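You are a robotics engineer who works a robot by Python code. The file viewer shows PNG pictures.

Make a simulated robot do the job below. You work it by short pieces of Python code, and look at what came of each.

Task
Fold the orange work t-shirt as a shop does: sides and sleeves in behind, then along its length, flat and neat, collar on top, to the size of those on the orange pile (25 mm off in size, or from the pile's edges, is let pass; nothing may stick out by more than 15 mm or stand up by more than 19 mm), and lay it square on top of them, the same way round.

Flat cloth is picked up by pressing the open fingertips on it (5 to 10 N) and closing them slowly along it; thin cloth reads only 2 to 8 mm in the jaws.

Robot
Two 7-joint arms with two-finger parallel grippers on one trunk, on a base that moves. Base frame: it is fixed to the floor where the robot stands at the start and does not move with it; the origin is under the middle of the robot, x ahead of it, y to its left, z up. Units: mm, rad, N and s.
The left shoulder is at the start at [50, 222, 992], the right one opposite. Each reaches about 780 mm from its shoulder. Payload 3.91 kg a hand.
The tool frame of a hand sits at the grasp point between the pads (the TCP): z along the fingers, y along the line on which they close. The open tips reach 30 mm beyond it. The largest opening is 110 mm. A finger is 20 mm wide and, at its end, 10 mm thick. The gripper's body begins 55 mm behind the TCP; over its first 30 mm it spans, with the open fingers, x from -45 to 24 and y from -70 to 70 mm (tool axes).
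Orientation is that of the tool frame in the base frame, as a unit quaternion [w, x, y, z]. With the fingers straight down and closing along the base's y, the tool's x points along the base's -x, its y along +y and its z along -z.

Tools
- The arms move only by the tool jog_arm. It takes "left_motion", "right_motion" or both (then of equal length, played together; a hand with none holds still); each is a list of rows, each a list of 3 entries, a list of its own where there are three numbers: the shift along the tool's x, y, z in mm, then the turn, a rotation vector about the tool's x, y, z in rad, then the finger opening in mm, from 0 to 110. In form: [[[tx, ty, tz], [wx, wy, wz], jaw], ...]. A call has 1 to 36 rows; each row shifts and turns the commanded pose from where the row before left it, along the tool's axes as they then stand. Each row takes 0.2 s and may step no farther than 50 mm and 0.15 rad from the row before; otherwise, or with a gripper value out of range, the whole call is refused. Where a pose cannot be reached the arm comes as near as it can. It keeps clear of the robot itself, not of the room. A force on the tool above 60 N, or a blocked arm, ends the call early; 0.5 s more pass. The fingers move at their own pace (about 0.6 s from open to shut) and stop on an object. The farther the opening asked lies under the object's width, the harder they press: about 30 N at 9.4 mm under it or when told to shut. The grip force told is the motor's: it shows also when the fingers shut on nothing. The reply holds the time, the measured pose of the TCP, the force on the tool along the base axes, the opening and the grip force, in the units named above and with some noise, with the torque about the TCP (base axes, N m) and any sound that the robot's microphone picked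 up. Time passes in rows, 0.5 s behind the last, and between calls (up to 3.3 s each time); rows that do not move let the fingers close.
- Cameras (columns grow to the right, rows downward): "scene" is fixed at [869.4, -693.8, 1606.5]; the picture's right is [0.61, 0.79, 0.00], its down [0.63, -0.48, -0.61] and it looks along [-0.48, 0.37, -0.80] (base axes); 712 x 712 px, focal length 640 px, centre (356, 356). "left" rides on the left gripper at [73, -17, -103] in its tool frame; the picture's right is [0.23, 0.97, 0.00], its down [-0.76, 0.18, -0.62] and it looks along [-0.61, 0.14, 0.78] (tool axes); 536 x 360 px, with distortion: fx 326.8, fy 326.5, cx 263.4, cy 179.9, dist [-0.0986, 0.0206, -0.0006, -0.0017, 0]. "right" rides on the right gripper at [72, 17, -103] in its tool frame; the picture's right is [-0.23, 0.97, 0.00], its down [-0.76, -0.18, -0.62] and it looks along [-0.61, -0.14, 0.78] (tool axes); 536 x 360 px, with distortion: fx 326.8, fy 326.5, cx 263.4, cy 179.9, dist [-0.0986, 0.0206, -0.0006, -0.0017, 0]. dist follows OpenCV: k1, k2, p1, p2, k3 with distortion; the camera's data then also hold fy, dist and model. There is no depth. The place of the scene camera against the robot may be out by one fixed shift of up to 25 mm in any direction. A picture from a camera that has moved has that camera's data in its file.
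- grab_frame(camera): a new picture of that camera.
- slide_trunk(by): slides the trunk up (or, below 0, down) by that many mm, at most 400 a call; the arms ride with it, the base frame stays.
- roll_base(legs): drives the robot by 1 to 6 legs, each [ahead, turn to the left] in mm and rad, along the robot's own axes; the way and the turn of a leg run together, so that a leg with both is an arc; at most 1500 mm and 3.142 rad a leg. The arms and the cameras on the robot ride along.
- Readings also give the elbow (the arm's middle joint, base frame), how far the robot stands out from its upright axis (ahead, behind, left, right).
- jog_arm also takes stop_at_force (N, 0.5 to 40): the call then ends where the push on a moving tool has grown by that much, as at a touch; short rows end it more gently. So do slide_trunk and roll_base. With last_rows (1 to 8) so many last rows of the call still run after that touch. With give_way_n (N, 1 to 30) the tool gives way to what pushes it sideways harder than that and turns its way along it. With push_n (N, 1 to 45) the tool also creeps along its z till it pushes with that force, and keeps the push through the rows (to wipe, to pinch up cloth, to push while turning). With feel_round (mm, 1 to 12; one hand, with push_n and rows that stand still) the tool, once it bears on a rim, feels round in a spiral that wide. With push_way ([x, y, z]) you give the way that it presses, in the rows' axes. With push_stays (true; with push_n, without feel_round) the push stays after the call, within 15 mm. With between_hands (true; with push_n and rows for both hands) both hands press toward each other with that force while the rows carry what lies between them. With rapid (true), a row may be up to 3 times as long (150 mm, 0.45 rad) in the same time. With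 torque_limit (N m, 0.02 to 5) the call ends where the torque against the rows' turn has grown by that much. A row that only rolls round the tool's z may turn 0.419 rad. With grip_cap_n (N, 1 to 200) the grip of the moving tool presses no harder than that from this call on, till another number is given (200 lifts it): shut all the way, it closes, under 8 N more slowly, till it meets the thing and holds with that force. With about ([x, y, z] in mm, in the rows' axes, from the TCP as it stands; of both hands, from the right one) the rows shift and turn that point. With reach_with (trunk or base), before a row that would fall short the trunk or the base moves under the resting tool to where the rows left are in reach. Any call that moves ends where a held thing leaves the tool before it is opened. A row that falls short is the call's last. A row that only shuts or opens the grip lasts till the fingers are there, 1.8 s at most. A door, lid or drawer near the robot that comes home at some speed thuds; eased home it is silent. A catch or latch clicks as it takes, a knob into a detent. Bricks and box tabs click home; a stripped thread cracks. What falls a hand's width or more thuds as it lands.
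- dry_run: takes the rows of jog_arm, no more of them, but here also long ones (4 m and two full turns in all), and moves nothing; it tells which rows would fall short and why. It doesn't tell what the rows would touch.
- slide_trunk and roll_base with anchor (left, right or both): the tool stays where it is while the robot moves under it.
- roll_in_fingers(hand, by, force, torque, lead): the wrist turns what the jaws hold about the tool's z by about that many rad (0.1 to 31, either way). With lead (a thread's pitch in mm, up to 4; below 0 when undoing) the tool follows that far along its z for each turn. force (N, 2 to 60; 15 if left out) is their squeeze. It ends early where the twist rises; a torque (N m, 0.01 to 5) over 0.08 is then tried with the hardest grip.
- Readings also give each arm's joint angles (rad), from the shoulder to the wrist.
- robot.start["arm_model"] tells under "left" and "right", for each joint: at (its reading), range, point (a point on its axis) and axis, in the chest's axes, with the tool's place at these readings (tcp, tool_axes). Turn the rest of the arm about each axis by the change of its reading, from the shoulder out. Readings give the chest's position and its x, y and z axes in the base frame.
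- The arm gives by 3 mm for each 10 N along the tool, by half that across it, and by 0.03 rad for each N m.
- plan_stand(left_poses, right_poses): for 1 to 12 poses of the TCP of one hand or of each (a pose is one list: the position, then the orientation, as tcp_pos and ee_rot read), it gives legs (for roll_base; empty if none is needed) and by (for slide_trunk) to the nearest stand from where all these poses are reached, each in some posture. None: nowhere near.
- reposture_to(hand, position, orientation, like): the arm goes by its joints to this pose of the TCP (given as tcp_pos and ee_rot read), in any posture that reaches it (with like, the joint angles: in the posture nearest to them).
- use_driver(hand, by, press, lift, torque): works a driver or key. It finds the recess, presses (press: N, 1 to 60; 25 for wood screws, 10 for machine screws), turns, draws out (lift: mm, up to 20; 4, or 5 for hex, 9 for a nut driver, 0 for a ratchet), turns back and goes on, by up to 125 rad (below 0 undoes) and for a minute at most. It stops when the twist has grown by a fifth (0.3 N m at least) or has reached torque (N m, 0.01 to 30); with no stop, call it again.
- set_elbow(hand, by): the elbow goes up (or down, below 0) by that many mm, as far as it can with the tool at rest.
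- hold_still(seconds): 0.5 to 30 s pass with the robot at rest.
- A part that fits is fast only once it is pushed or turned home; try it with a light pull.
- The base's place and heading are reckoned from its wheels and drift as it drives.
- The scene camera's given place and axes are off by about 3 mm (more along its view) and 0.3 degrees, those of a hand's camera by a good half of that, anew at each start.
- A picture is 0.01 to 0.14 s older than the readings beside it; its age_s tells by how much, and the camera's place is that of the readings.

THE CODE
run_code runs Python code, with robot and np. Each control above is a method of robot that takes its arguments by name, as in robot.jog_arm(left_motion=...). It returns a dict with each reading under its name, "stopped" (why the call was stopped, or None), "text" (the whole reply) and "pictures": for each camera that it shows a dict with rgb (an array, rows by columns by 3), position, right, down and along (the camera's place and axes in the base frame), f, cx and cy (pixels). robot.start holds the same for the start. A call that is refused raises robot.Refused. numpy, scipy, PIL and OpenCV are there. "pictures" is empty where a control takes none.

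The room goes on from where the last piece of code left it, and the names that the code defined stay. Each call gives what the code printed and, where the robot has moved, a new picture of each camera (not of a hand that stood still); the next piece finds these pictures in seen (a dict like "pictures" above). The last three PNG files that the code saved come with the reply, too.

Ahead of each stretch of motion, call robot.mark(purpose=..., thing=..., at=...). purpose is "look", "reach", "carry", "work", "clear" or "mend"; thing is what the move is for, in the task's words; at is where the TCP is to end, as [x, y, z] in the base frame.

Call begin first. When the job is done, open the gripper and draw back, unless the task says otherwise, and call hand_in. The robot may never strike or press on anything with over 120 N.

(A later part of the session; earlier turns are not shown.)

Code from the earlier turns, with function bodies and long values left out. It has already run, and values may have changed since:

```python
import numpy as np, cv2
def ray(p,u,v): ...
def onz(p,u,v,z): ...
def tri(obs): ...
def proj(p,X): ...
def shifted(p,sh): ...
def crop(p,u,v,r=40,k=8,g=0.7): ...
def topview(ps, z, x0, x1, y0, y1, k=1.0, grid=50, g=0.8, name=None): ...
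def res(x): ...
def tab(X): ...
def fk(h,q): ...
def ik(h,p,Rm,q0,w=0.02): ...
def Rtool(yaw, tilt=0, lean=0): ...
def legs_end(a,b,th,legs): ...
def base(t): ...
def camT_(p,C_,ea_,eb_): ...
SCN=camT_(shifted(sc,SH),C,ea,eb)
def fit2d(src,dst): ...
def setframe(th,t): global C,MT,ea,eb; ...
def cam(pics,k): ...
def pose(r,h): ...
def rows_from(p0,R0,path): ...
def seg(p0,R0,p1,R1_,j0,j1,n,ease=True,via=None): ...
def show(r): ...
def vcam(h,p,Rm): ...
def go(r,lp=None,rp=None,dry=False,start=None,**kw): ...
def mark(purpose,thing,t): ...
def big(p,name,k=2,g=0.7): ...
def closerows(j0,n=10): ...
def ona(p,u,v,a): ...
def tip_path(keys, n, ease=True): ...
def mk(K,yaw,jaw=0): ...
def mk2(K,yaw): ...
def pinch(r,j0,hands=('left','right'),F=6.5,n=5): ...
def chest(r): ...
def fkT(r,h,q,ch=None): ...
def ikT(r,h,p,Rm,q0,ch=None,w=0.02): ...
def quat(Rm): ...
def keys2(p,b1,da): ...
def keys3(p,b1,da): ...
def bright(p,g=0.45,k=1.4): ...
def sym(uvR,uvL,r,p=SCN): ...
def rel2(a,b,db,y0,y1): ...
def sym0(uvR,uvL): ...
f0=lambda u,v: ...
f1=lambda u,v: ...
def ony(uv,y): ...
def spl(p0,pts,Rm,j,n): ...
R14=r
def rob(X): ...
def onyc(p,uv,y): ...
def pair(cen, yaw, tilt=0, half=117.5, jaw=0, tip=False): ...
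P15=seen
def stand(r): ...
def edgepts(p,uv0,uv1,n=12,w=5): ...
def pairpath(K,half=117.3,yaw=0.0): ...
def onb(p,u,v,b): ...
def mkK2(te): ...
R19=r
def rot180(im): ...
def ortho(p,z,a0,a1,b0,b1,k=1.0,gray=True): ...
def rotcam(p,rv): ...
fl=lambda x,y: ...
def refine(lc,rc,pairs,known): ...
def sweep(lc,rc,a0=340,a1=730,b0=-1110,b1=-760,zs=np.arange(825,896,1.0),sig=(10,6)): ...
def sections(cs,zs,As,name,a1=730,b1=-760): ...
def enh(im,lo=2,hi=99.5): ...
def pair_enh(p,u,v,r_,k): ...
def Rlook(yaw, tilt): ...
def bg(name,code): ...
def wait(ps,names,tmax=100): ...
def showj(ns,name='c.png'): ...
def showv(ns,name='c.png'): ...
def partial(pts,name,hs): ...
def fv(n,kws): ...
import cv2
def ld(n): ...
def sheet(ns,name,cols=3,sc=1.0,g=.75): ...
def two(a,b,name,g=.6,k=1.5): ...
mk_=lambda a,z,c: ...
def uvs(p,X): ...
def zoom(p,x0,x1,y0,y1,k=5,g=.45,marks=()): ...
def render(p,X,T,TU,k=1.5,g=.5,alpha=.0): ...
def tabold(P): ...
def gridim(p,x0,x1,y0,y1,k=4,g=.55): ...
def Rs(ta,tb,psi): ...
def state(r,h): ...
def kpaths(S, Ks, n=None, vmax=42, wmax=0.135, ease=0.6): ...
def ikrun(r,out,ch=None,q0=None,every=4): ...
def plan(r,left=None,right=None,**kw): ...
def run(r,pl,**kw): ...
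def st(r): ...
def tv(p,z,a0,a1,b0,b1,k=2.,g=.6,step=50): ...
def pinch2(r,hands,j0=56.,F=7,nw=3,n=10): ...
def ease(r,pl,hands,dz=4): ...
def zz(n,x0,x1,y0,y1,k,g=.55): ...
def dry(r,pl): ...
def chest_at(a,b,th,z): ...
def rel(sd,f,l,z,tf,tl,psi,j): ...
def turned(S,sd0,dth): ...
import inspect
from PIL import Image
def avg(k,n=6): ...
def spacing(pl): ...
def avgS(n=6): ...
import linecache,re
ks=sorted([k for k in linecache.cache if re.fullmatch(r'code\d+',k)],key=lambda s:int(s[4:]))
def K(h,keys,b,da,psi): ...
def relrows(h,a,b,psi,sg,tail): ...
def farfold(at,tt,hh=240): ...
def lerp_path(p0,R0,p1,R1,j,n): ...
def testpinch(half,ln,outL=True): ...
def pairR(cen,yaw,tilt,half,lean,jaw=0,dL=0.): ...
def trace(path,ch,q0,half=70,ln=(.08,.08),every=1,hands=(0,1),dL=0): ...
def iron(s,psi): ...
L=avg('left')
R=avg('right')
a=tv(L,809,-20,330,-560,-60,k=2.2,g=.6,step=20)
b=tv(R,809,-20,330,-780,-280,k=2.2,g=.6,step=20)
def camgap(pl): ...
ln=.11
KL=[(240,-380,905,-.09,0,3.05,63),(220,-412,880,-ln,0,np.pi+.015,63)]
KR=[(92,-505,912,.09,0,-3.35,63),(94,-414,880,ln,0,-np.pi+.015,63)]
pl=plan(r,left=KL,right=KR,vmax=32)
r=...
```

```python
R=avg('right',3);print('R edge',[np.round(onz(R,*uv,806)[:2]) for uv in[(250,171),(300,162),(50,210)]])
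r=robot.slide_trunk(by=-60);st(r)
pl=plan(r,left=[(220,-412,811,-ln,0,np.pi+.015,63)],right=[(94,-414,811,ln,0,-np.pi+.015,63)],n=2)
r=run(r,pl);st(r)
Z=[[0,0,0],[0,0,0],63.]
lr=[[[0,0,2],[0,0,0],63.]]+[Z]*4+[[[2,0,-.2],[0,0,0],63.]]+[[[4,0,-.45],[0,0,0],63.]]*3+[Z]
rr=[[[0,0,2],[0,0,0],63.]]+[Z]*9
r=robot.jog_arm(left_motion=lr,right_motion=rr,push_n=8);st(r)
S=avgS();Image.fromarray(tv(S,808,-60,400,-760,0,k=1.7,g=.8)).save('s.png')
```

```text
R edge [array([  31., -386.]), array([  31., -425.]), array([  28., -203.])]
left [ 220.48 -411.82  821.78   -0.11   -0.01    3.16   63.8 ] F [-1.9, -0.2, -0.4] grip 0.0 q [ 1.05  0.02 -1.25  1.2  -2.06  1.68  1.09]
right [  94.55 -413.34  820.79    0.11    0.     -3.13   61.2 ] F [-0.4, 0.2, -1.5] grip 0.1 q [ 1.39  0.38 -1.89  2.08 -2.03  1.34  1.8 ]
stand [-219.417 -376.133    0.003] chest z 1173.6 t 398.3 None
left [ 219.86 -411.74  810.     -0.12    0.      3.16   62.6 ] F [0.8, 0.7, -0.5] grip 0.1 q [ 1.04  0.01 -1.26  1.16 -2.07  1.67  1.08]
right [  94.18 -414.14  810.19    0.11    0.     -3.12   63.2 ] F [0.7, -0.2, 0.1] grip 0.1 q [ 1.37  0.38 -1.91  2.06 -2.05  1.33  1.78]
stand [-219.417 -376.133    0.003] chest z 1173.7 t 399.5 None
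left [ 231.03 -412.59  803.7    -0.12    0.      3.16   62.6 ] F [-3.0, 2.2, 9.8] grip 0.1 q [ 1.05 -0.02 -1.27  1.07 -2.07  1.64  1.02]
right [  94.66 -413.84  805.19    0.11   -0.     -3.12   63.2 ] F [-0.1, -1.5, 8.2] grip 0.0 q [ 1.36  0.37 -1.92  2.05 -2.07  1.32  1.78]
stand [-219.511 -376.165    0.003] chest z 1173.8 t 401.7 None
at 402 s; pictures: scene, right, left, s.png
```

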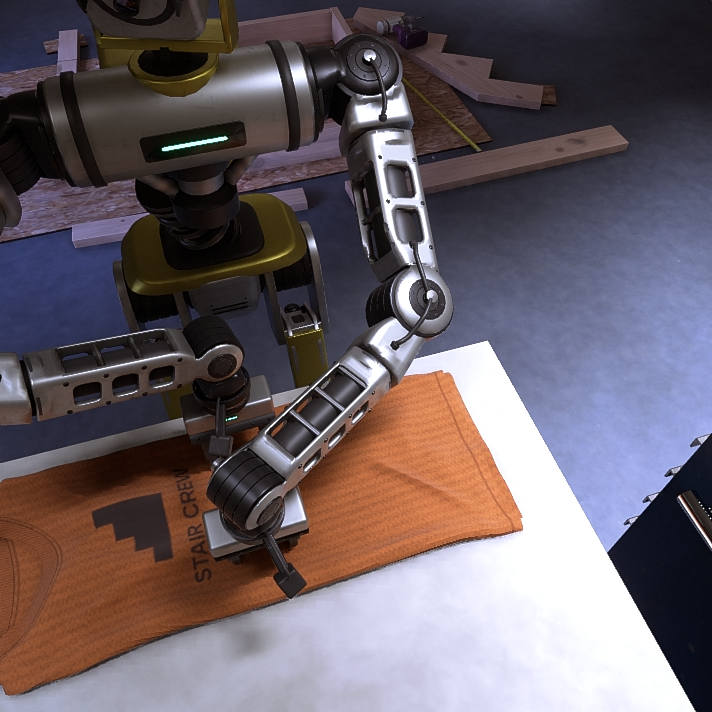

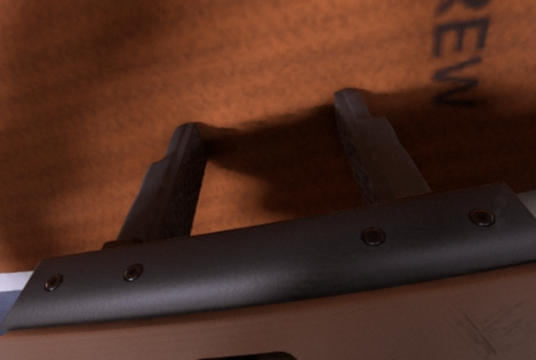

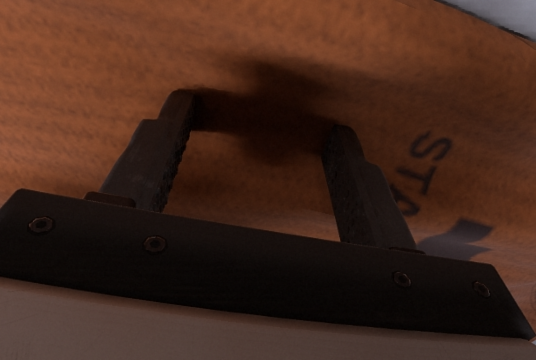

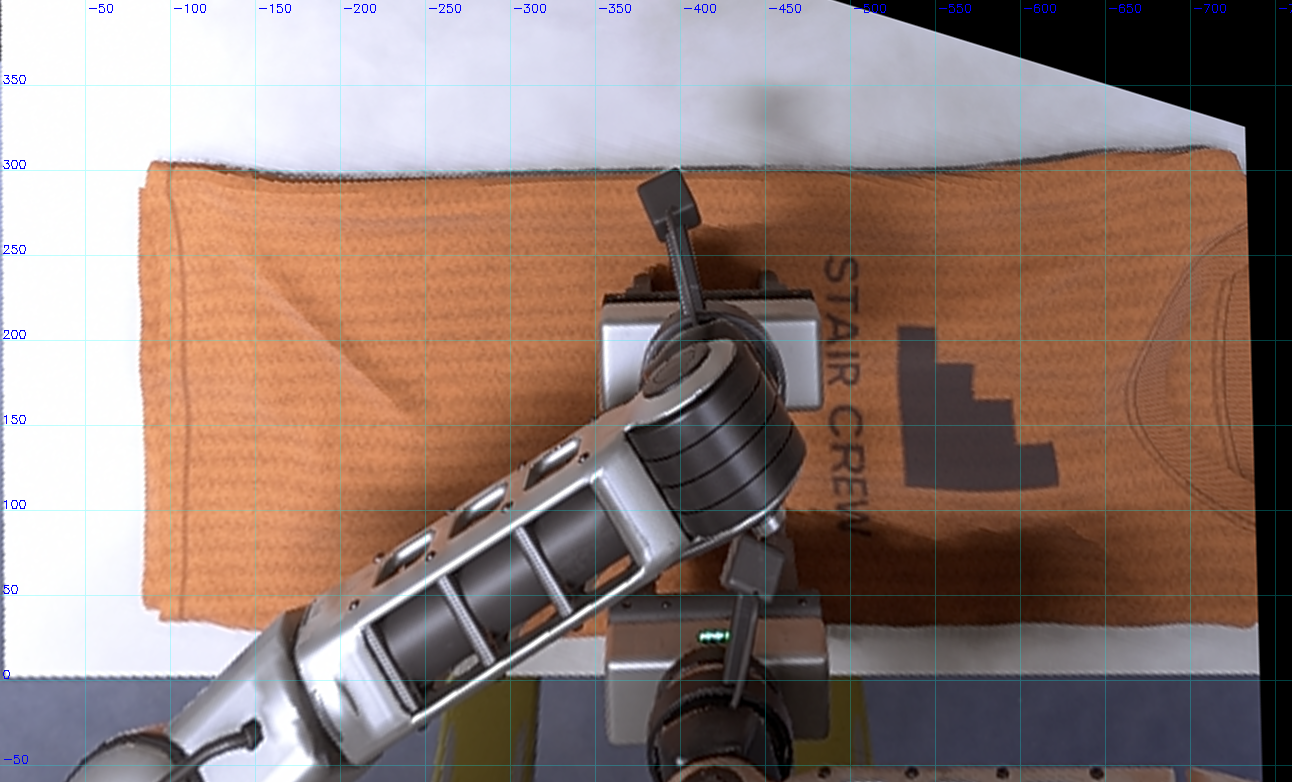

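```python
rows=closerows(63,8)
mark('work','length fold of the t-shirt (pinch the crease)',(94,-414,835))
r=robot.jog_arm(left_motion=rows,right_motion=rows,push_n=8);st(r)
L=avg('left',3);R=avg('right',3)
Image.fromarray(np.vstack([cv2.resize(np.clip(255*(X['rgb']/170)**.6,0,255).astype(np.uint8),None,fx=1.8,fy=1.8,interpolation=cv2.INTER_CUBIC) for X in(L,R)])).save('s.png')
```

```text
left [ 232.89 -412.14  803.89   -0.11    0.      3.15    8.7 ] F [-1.8, 1.2, 9.1] grip 7.7 q [ 1.06 -0.02 -1.27  1.07 -2.07  1.63  1.02]
right [  95.15 -413.32  805.41    0.12    0.     -3.12    6.4 ] F [0.5, 0.2, 6.9] grip 23.5 q [ 1.36  0.37 -1.91  2.05 -2.07  1.33  1.78]
stand [-219.417 -376.133    0.003] chest z 1173.7 t 414.3 None
at 414 s; pictures: scene, right, left, s.png
```

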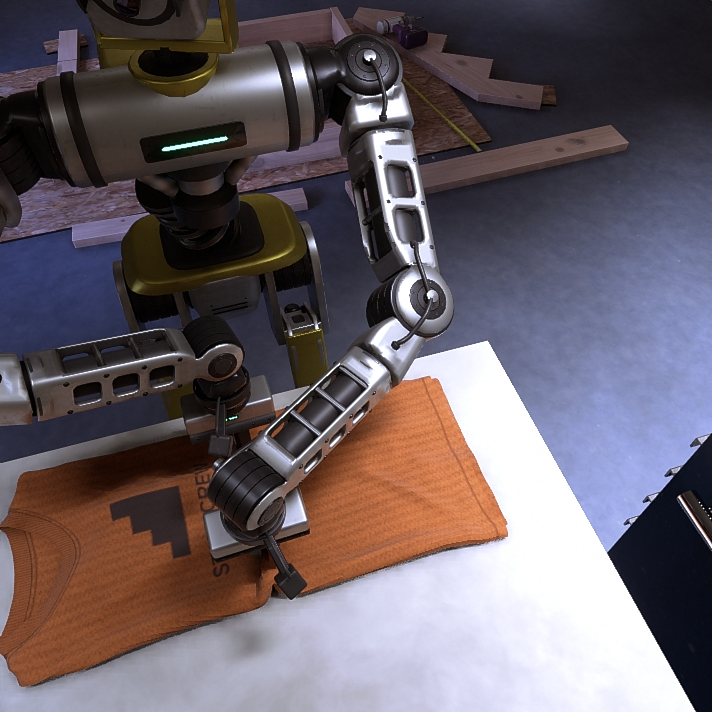

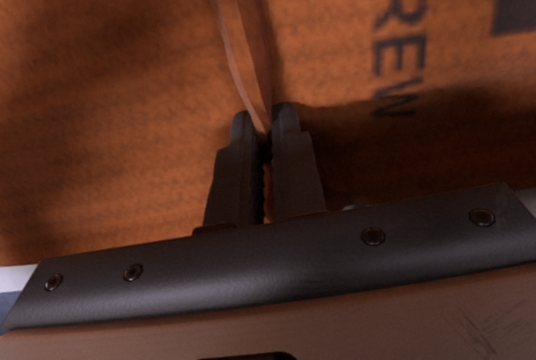

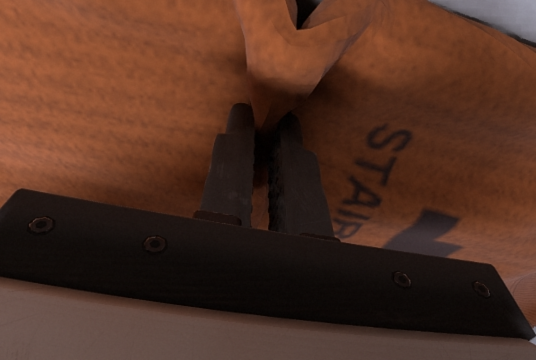

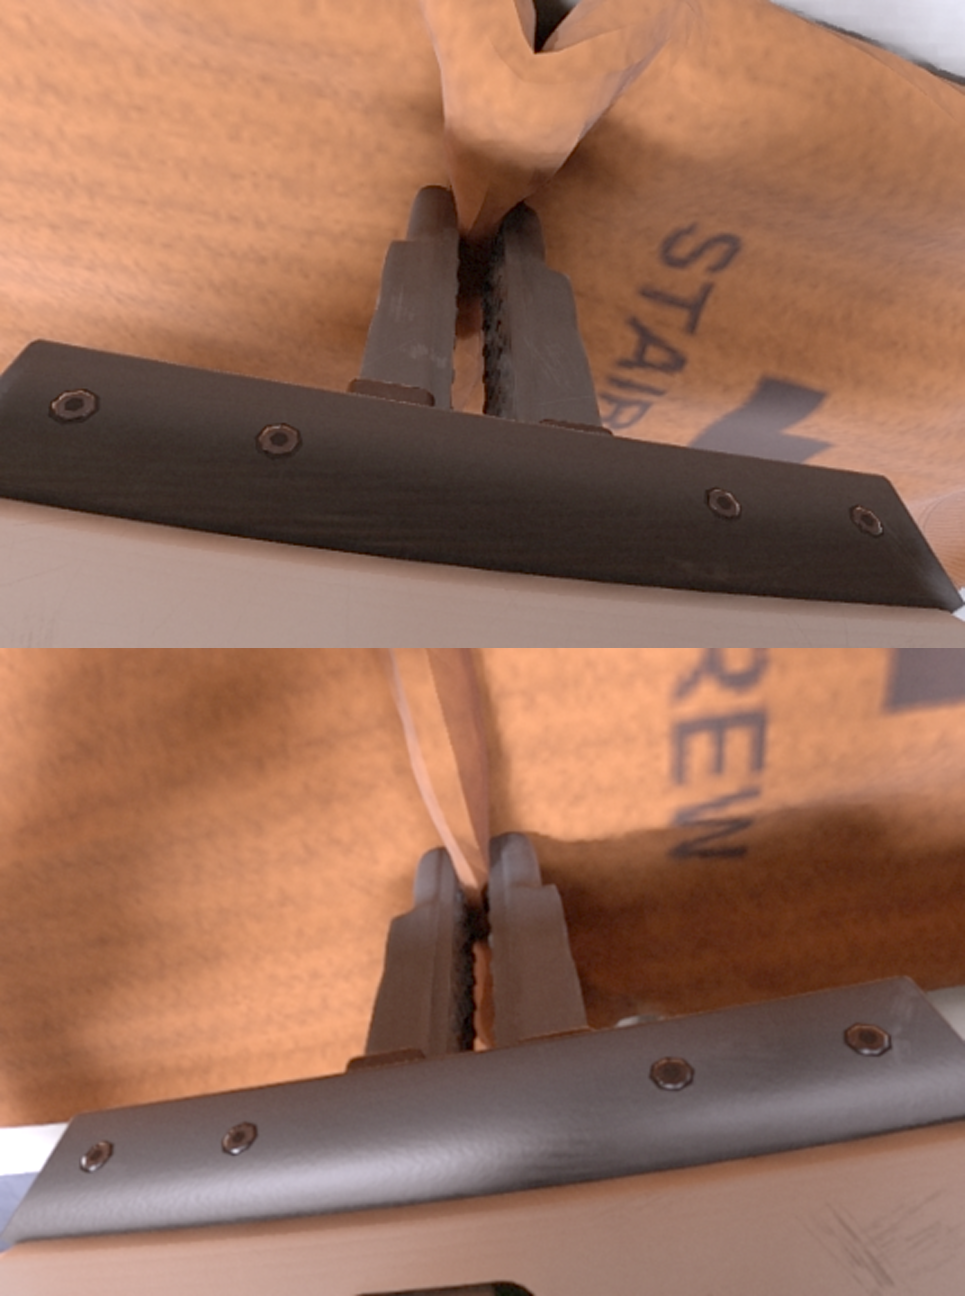

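```python
S=avgS();Image.fromarray(tv(S,808,-60,400,-760,0,k=1.7,g=.8)).save('s.png')
sl=state(r,'left');sr=state(r,'right')
pl=plan(r,left=[(233.5,-412,880,-ln,0,np.pi+.015,0)],right=[(94.5,-413.5,881,ln,0,-np.pi+.015,0)],vmax=16)
pl=ease(r,pl,('left','right'))
mark('work','length fold of the t-shirt (lift by the crease)',(113,-446,1220))
r=run(r,pl);st(r)
L=avg('left',3);R=avg('right',3)
Image.fromarray(np.vstack([cv2.resize(np.clip(255*(X['rgb']/170)**.6,0,255).astype(np.uint8),None,fx=1.8,fy=1.8,interpolation=cv2.INTER_CUBIC) for X in(L,R)])).save('s2.png')
```

```text
left [ 232.77 -411.31  874.9    -0.11    0.      3.16    7.5 ] F [-1.6, 1.4, -1.6] grip 4.2 q [ 1.16  0.   -1.21  1.19 -1.99  1.78  1.1 ]
right [  94.64 -414.28  877.66    0.1    -0.     -3.12    6.4 ] F [1.3, 0.2, -2.3] grip 23.2 q [ 1.48  0.4  -1.78  2.15 -1.87  1.44  1.78]
stand [-219.417 -376.133    0.003] chest z 1173.7 t 416.8 None
at 417 s; pictures: scene, right, left, s.png, s2.png
```

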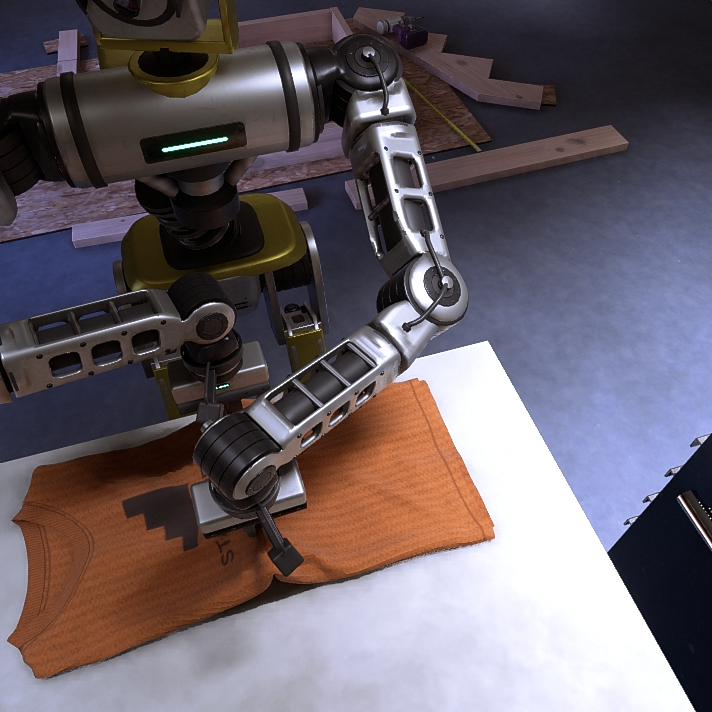

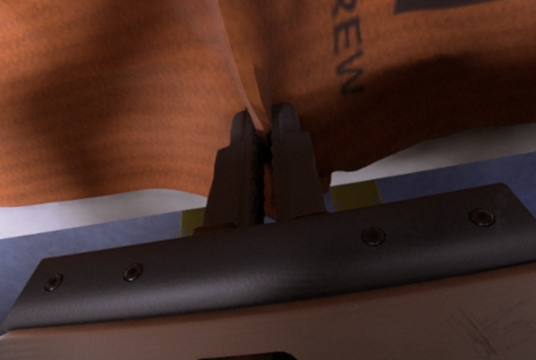

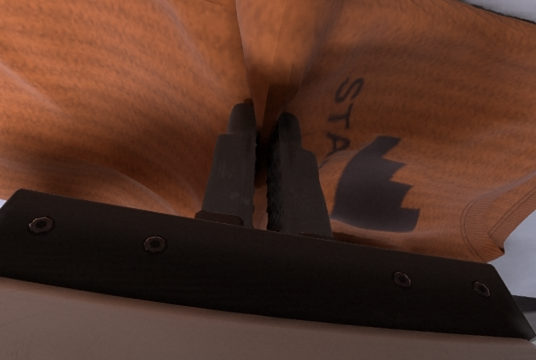

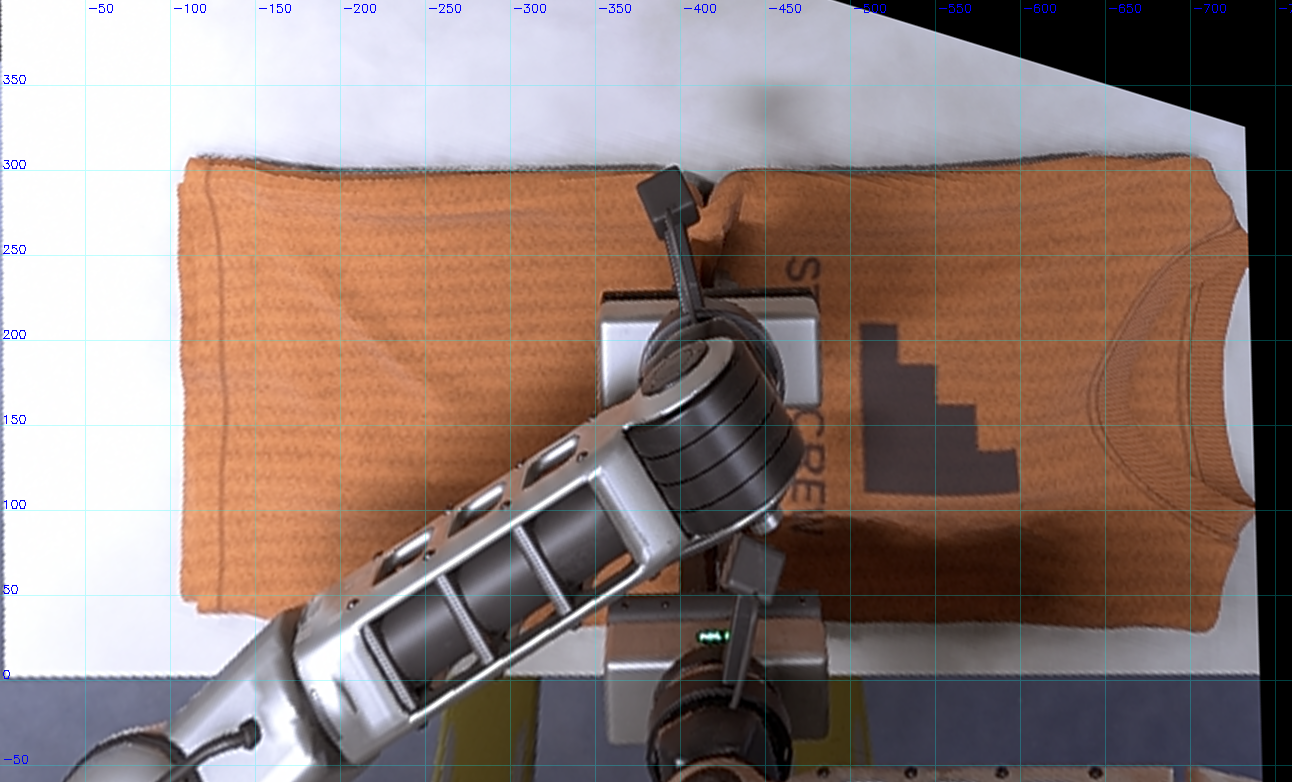

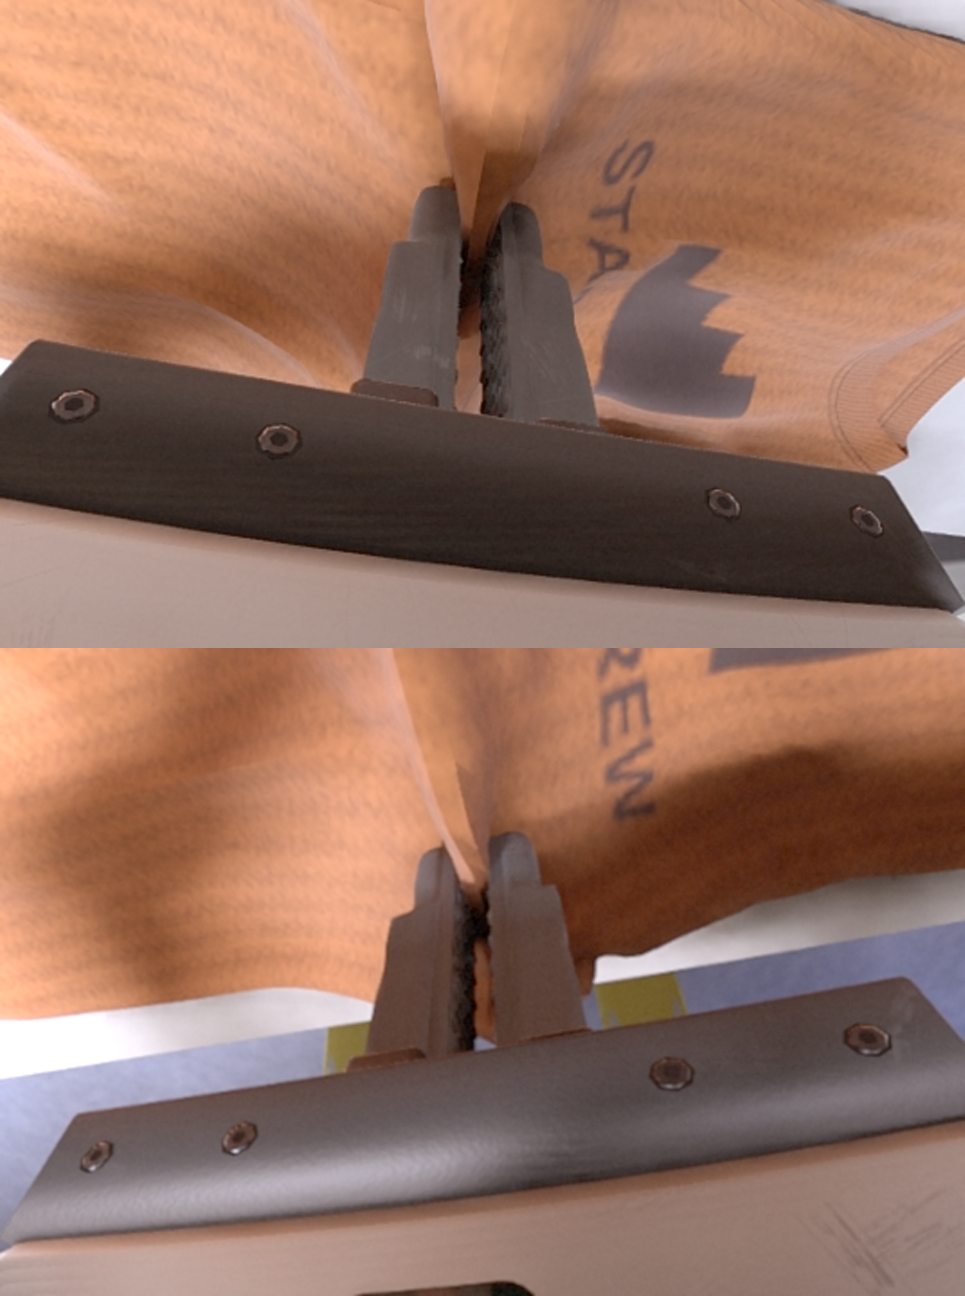

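```python
S=avgS(6);Image.fromarray(cv2.resize(np.clip(255*(S['rgb']/200)**.55,0,255).astype(np.uint8)[500:650,180:380],None,fx=6,fy=6,interpolation=cv2.INTER_CUBIC)).save('s.png')
print(r['text'])
print(R14['left_finger_gap'],R14['left_finger_force'],R14['right_finger_gap'],R14['right_finger_force'],R19['left_finger_gap'],R19['left_finger_force'],R19['right_finger_gap'],R19['right_finger_force'])
```

```text
clock: 416.8
left_tcp_pos: [531.8, -576.2, 904.7]
left_ee_rot: [-0.012, 0.986, -0.156, -0.056]
left_force: [-1.6, 1.4, -1.6]
left_wrist_torque: [-0.02, -0.24, -0.16]
left_finger_gap: 7.5
left_finger_force: 4.2
left_joint angles: [1.157, 0.003, -1.211, 1.19, -1.991, 1.777, 1.096]
left_elbow: [484.0, -305.0, 1061.0]
right_tcp_pos: [394.0, -532.2, 907.5]
right_ee_rot: [0.011, 0.987, -0.154, 0.05]
right_force: [1.3, 0.2, -2.3]
right_wrist_torque: [-0.01, 0.11, 0.0]
right_finger_gap: 6.4
right_finger_force: 23.2
right_joint angles: [1.48, 0.401, -1.775, 2.15, -1.874, 1.445, 1.777]
right_elbow: [323.0, -805.0, 1144.0]
left joints allow a turn about the tool's z of: [4.014, -2.094]
right joints allow a turn about the tool's z of: [1.396, -4.887]
trunk travel left (down, up): [-416.0, 67.0]
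robot x, y, heading: [111.8, -396.1, -0.325]
stands out: [570.0, 290.0, 290.0, 380.0]
chest position: [110.7, -396.4, 1173.7]
chest axes: [[0.9487, -0.3161, -0.0001], [0.3161, 0.9487, 0.0], [0.0, 0.0, 1.0]]
7.2 25.6 7.8 22.5 6.7 22.7 7.0 19.8
at 417 s; pictures: s.png
```

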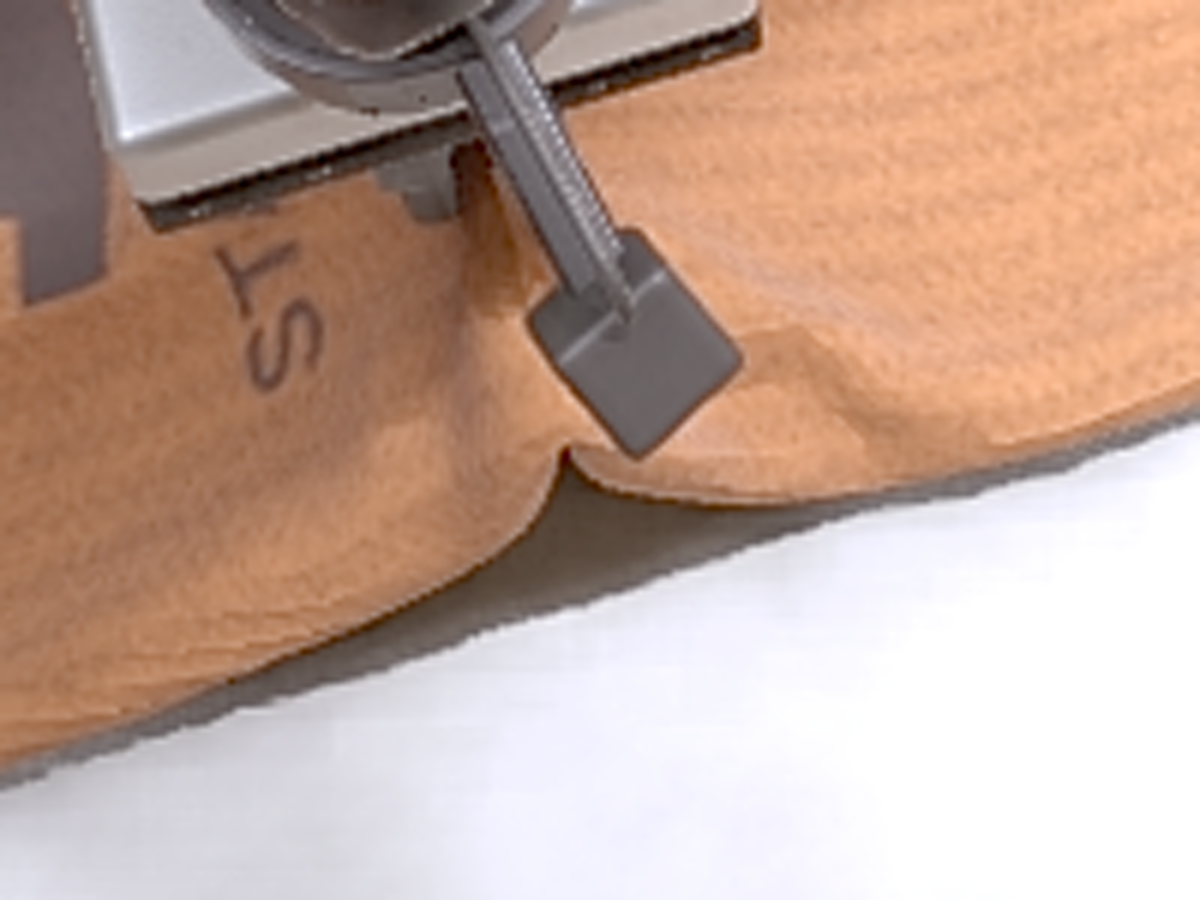

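```python
r=robot.jog_arm(left_motion=[[[0,0,0],[0,0,0],0]]*3);st(r)
if r['left_finger_force']<12:
    r=robot.jog_arm(left_motion=[[[0,0,0],[0,0,0],0]]*3,grip_cap_n=25);st(r)
print([l for l in r['text'].split('\n') if ':' not in l[:30] or 'grip' in l])
```

```text
left [ 232.84 -411.18  874.9    -0.11    0.      3.16    7.5 ] F [-1.9, 1.7, -1.4] grip 4.4 q [ 1.16  0.   -1.21  1.19 -1.99  1.78  1.1 ]
right [  94.7  -414.15  877.16    0.1    -0.     -3.12    6.4 ] F [1.2, 0.1, -2.2] grip 22.7 q [ 1.48  0.4  -1.78  2.15 -1.88  1.44  1.78]
stand [-219.417 -376.133    0.003] chest z 1173.7 t 417.6 None
left [ 232.63 -411.1   874.7    -0.12    0.      3.16    5.8 ] F [-1.1, 1.1, -1.8] grip 28.8 q [ 1.16  0.   -1.21  1.19 -1.99  1.78  1.1 ]
right [  94.7  -414.15  877.16    0.1    -0.     -3.12    6.4 ] F [1.3, 0.2, -2.2] grip 23.5 q [ 1.48  0.4  -1.78  2.15 -1.88  1.44  1.78]
stand [-219.417 -376.133    0.003] chest z 1173.7 t 418.4 None
["left joints allow a turn about the tool's z of: [4.014, -2.094]"]
at 418 s; pictures: scene
```

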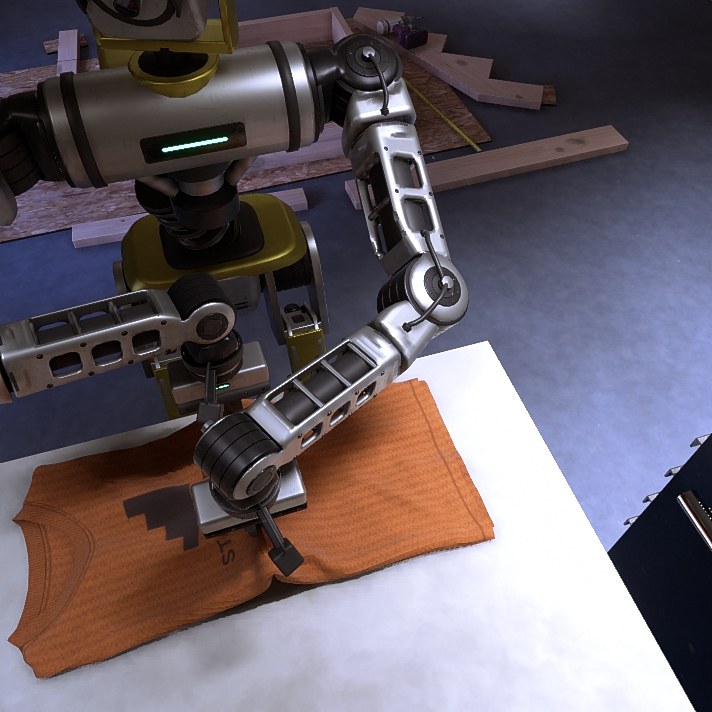

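```python
HALF=69.3;LN=(.11,.11)
def pairpl(keys,n,ease=True,jaw=0):
    # keys: a,b,z,tilt,yaw,dL
    K_=tip_path(keys,n,ease);o={'left':[],'right':[]}
    for k in K_:
        a,b=pairR(k[:3],k[4],k[3],HALF,LN,jaw,k[5]);o['left'].append(a);o['right'].append(b)
    k=K_[-1]
    return o,{'left':[(0,0,0,0,0,1.5*np.pi+k[4]-k[5],0)],'right':[(0,0,0,0,0,-np.pi/2+k[4],0)]}
y0=-np.pi/2+.012
pl=pairpl([(163.7,-412.6,876,0,y0,0),(163.7,-412,1000,0,y0,0),(163.7,-411,1170,0,y0,0)],16)
print(np.round(pl[0]['left'][0][0],1),np.round(pose(r,'left')[0],1),np.round(pl[0]['right'][0][0],1),np.round(pose(r,'right')[0],1));q=ikrun(r,pl[0]);dry(r,pl);print(camgap(pl))
r=run(r,pl);st(r)
S=avgS(4);Image.fromarray(cv2.resize(np.clip(255*(S['rgb']/200)**.6,0,255).astype(np.uint8)[330:712,60:480],None,fx=3,fy=3,interpolation=cv2.INTER_CUBIC)).save('s.png')
```

```text
[ 236.3 -411.7  916.7] [ 236.1 -411.2  904.5] [  91.1 -413.4  916.7] [  91.6 -414.   907. ]
left 16 rows, worst err 0.0 end q [ 1.93 -0.06 -1.36  0.91 -1.28  1.99  1.09] min elbow 0.91 j5 -1.98..-1.28 j7 1.09..1.19
right 16 rows, worst err 0.0 end q [ 2.    0.36 -1.24  1.91 -1.13  1.87  1.65] min elbow 1.91 j5 -1.86..-1.13 j7 1.65..1.79
every row is in reach
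[20, 20, 20, 20, 20, 20, 20, 20, 20, 20, 20, 20, 20, 20, 20, 20]
left [ 231.28 -411.58 1170.97   -0.11   -0.      3.16    5.8 ] F [-0.9, 1.4, -2.3] grip 28.5 q [ 2.05 -0.04 -1.58  0.92 -1.07  1.88  1.06]
right [  94.2  -411.44 1170.97    0.11    0.     -3.13    6.4 ] F [-0.6, 1.4, -2.9] grip 22.8 q [ 2.11  0.39 -1.37  1.9  -1.06  1.77  1.6 ]
stand [-219.417 -376.133    0.003] chest z 1173.9 t 422.1 None
at 423 s; pictures: scene, right, left, s.png
```

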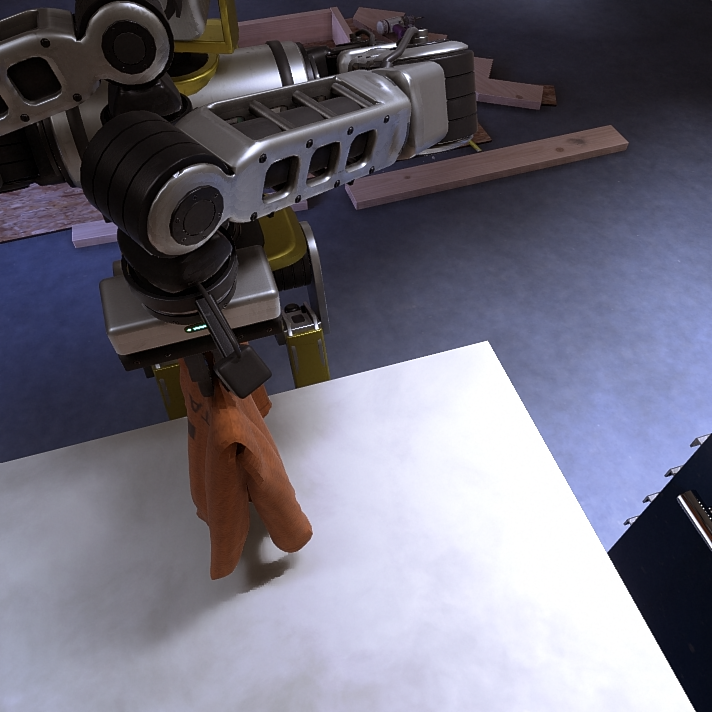

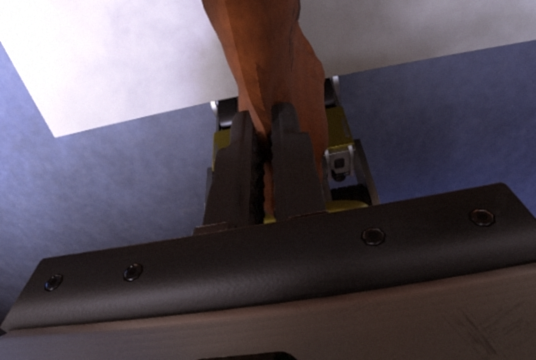

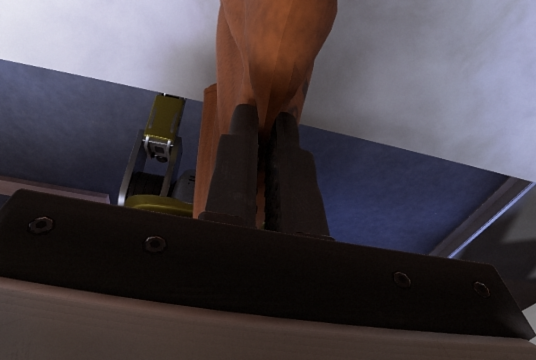

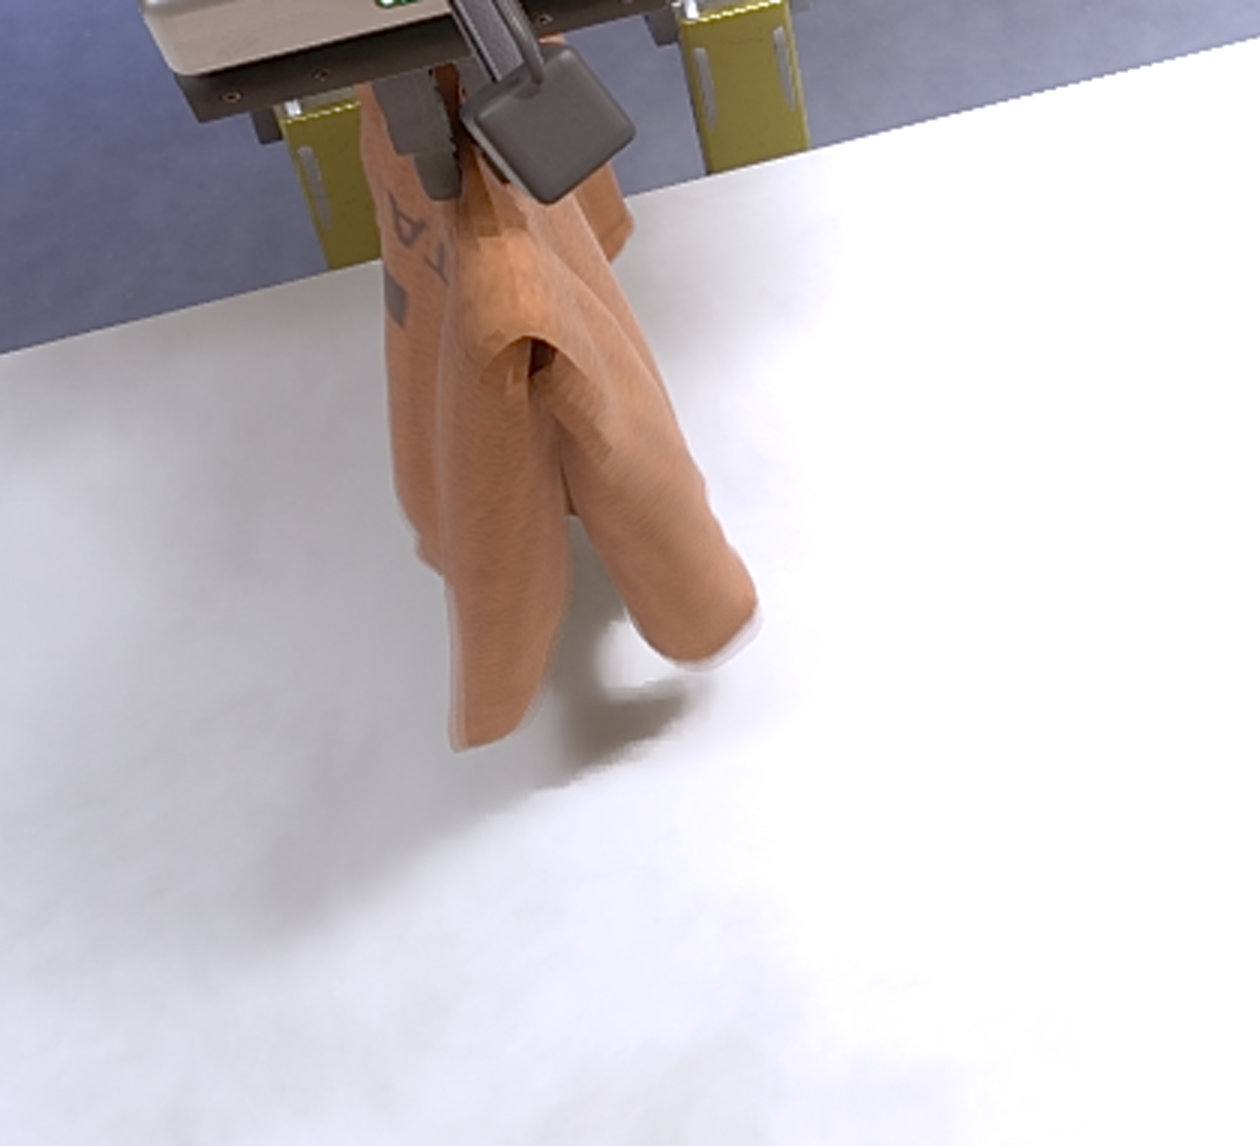

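```python
pl=pairpl([(163,-411.5,1171,0,y0,0),(150,-402,1180,.08,-1.1,0),(130,-388,1188,.2,-.45,.06),(118,-376,1190,.3,0.003,.12)],20)
q=ikrun(r,pl[0]);print(camgap(pl));d=go(r,pl[0]['left'],pl[0]['right'],dry=True)
if 'every row' in d['text']:
    mark('carry','folded orange t-shirt (to the orange pile)',(378,-1003,875))
    r=run(r,pl);st(r)
```

```text
left 20 rows, worst err 0.0 end q [ 2.44  0.6  -1.66  2.03 -1.03  1.47  2.86] min elbow 0.94 j5 -1.06..-0.98 j7 1.09..2.86
right 20 rows, worst err 0.0 end q [ 1.92  0.52 -1.08  2.03 -1.28  1.89  0.02] min elbow 1.91 j5 -1.28..-1.06 j7 0.02..1.56
[20, 20, 20, 20, 20, 20, 20, 20, 20, 20, 19, 19, 18, 18, 18, 17, 17, 16, 16, 16]
every row is in reach
left [ 118.82 -305.84 1189.11    0.3    -0.11    4.58    5.5 ] F [-1.3, -0.1, -2.7] grip 27.8 q [ 2.42  0.6  -1.65  2.03 -1.04  1.48  2.86]
right [ 117.53 -445.14 1189.31    0.3     0.11   -1.55    6.1 ] F [-0.9, 0.9, -1.0] grip 22.4 q [ 2.06  0.57 -1.24  2.04 -1.22  1.77 -0.02]
stand [-219.417 -376.133    0.003] chest z 1173.9 t 428.1 None
at 428 s; pictures: scene, right, left
```

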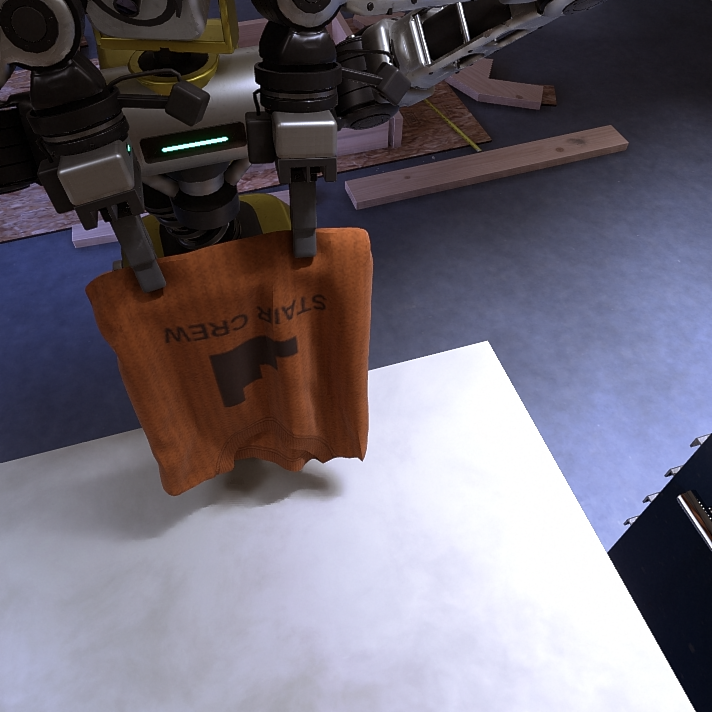

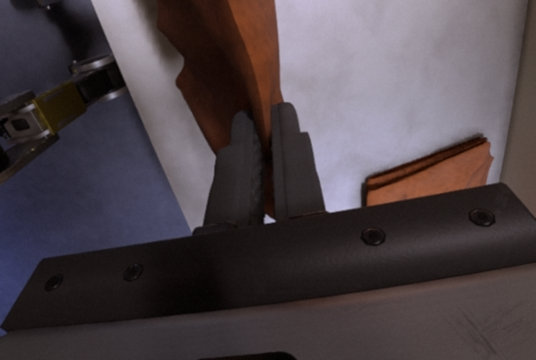

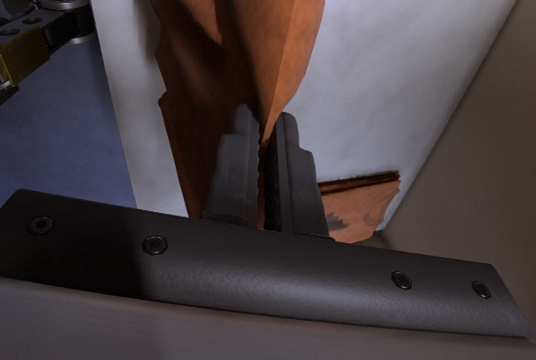

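```python
def fv(p,a,z0,z1,b0,b1,k=3.,g=.6,step=20):
    Zz,B=np.meshgrid(np.arange(z1,z0,-1/k),np.arange(b0,b1,1/k),indexing='ij')
    X=np.stack([np.full_like(B,a),B,Zz],-1).reshape(-1,3);uv=uvs(p,X).reshape(*B.shape,2).astype(np.float32)
    im=cv2.remap(np.clip(255*(np.asarray(p['rgb'],float)/200.)**g,0,255).astype(np.uint8),uv[...,0],uv[...,1],cv2.INTER_CUBIC);o=im.copy()
    for z in range(int(np.ceil(z0/step)*step),int(z1),step): y=int((z1-z)*k);cv2.line(o,(0,y),(o.shape[1],y),(0,255,255),1);[cv2.putText(t,str(z),(2,y-2),0,.4,(0,0,255)) for t in(im,o)]
    for b in range(int(np.ceil(b0/step)*step),int(b1),step): x=int((b-b0)*k);cv2.line(o,(x,0),(x,o.shape[0]),(0,255,255),1);[cv2.putText(t,str(b),(x+2,12),0,.4,(0,0,255)) for t in(im,o)]
    return cv2.addWeighted(im,.78,o,.22,0)
S=avgS(4);Image.fromarray(fv(S,135,820,1250,-560,-190,k=2.6)).save('s.png')
for a_ in(120,135,150): print(a_,[np.round(ona(SCN,*uv,a_))[1:] for uv in[(86,290),(371,240),(163,490),(366,455)]])
```

```text
120 [array([-502., 1201.]), array([-243., 1189.]), array([-526.,  823.]), array([-243.,  765.])]
135 [array([-498., 1215.]), array([-248., 1204.]), array([-521.,  850.]), array([-248.,  795.])]
150 [array([-494., 1229.]), array([-253., 1218.]), array([-516.,  877.]), array([-253.,  824.])]
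at 429 s; pictures: s.png
```

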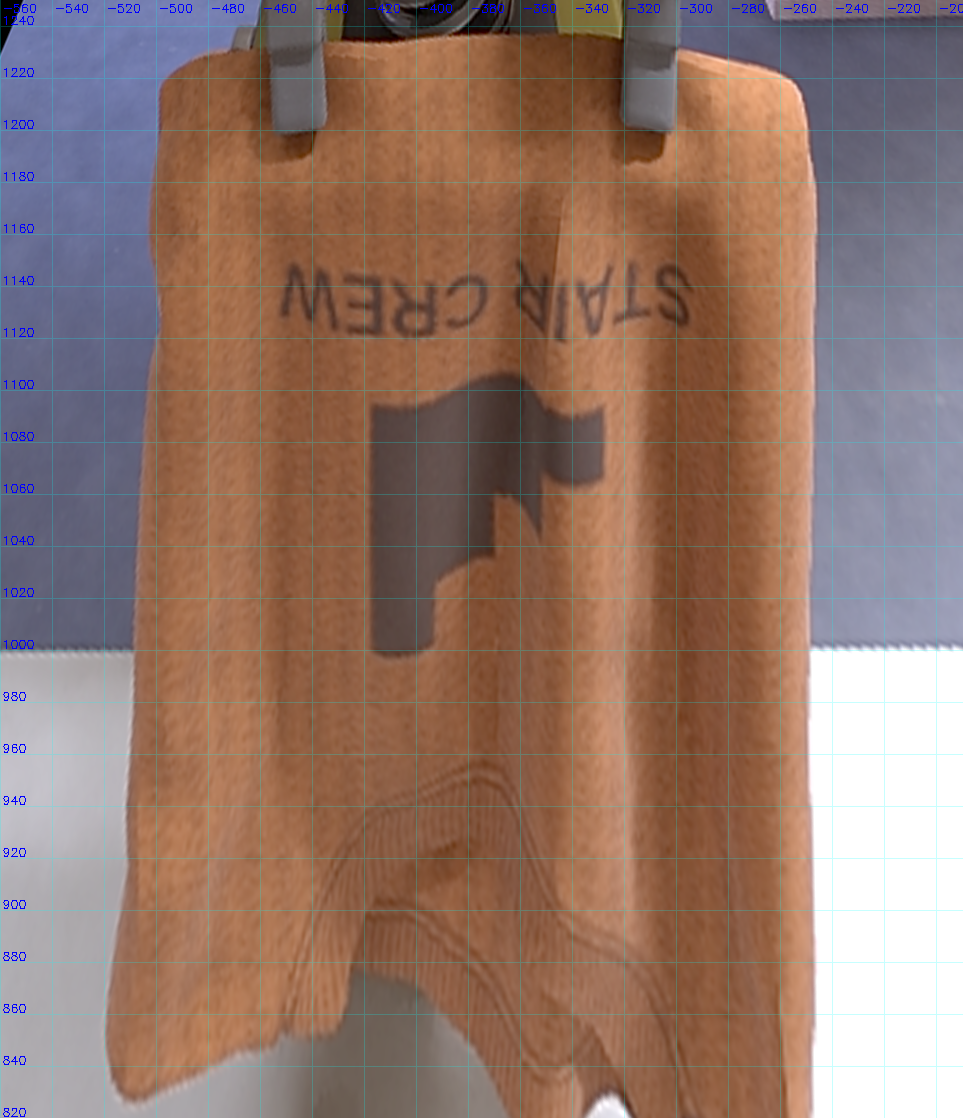

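```python
S15=dict(SCN,rgb=P15['scene']['rgb'])
Image.fromarray(fv(S15,75,800,1250,-590,-190,k=2.3)).save('s2.png')
S=avgS(4);Image.fromarray(cv2.resize(np.clip(255*(S['rgb']/200)**.6,0,255).astype(np.uint8)[200:530,60:400],None,fx=3.4,fy=3.4,interpolation=cv2.INTER_CUBIC)).save('s.png')
L=avg('left',3);R=avg('right',3)
Image.fromarray(np.vstack([cv2.resize(np.clip(255*(X['rgb']/130)**.55,0,255).astype(np.uint8)[:250],None,fx=2.2,fy=2.2,interpolation=cv2.INTER_CUBIC) for X in(L,R)])).save('s3.png')
```

```text
at 429 s; pictures: s2.png, s.png, s3.png
```

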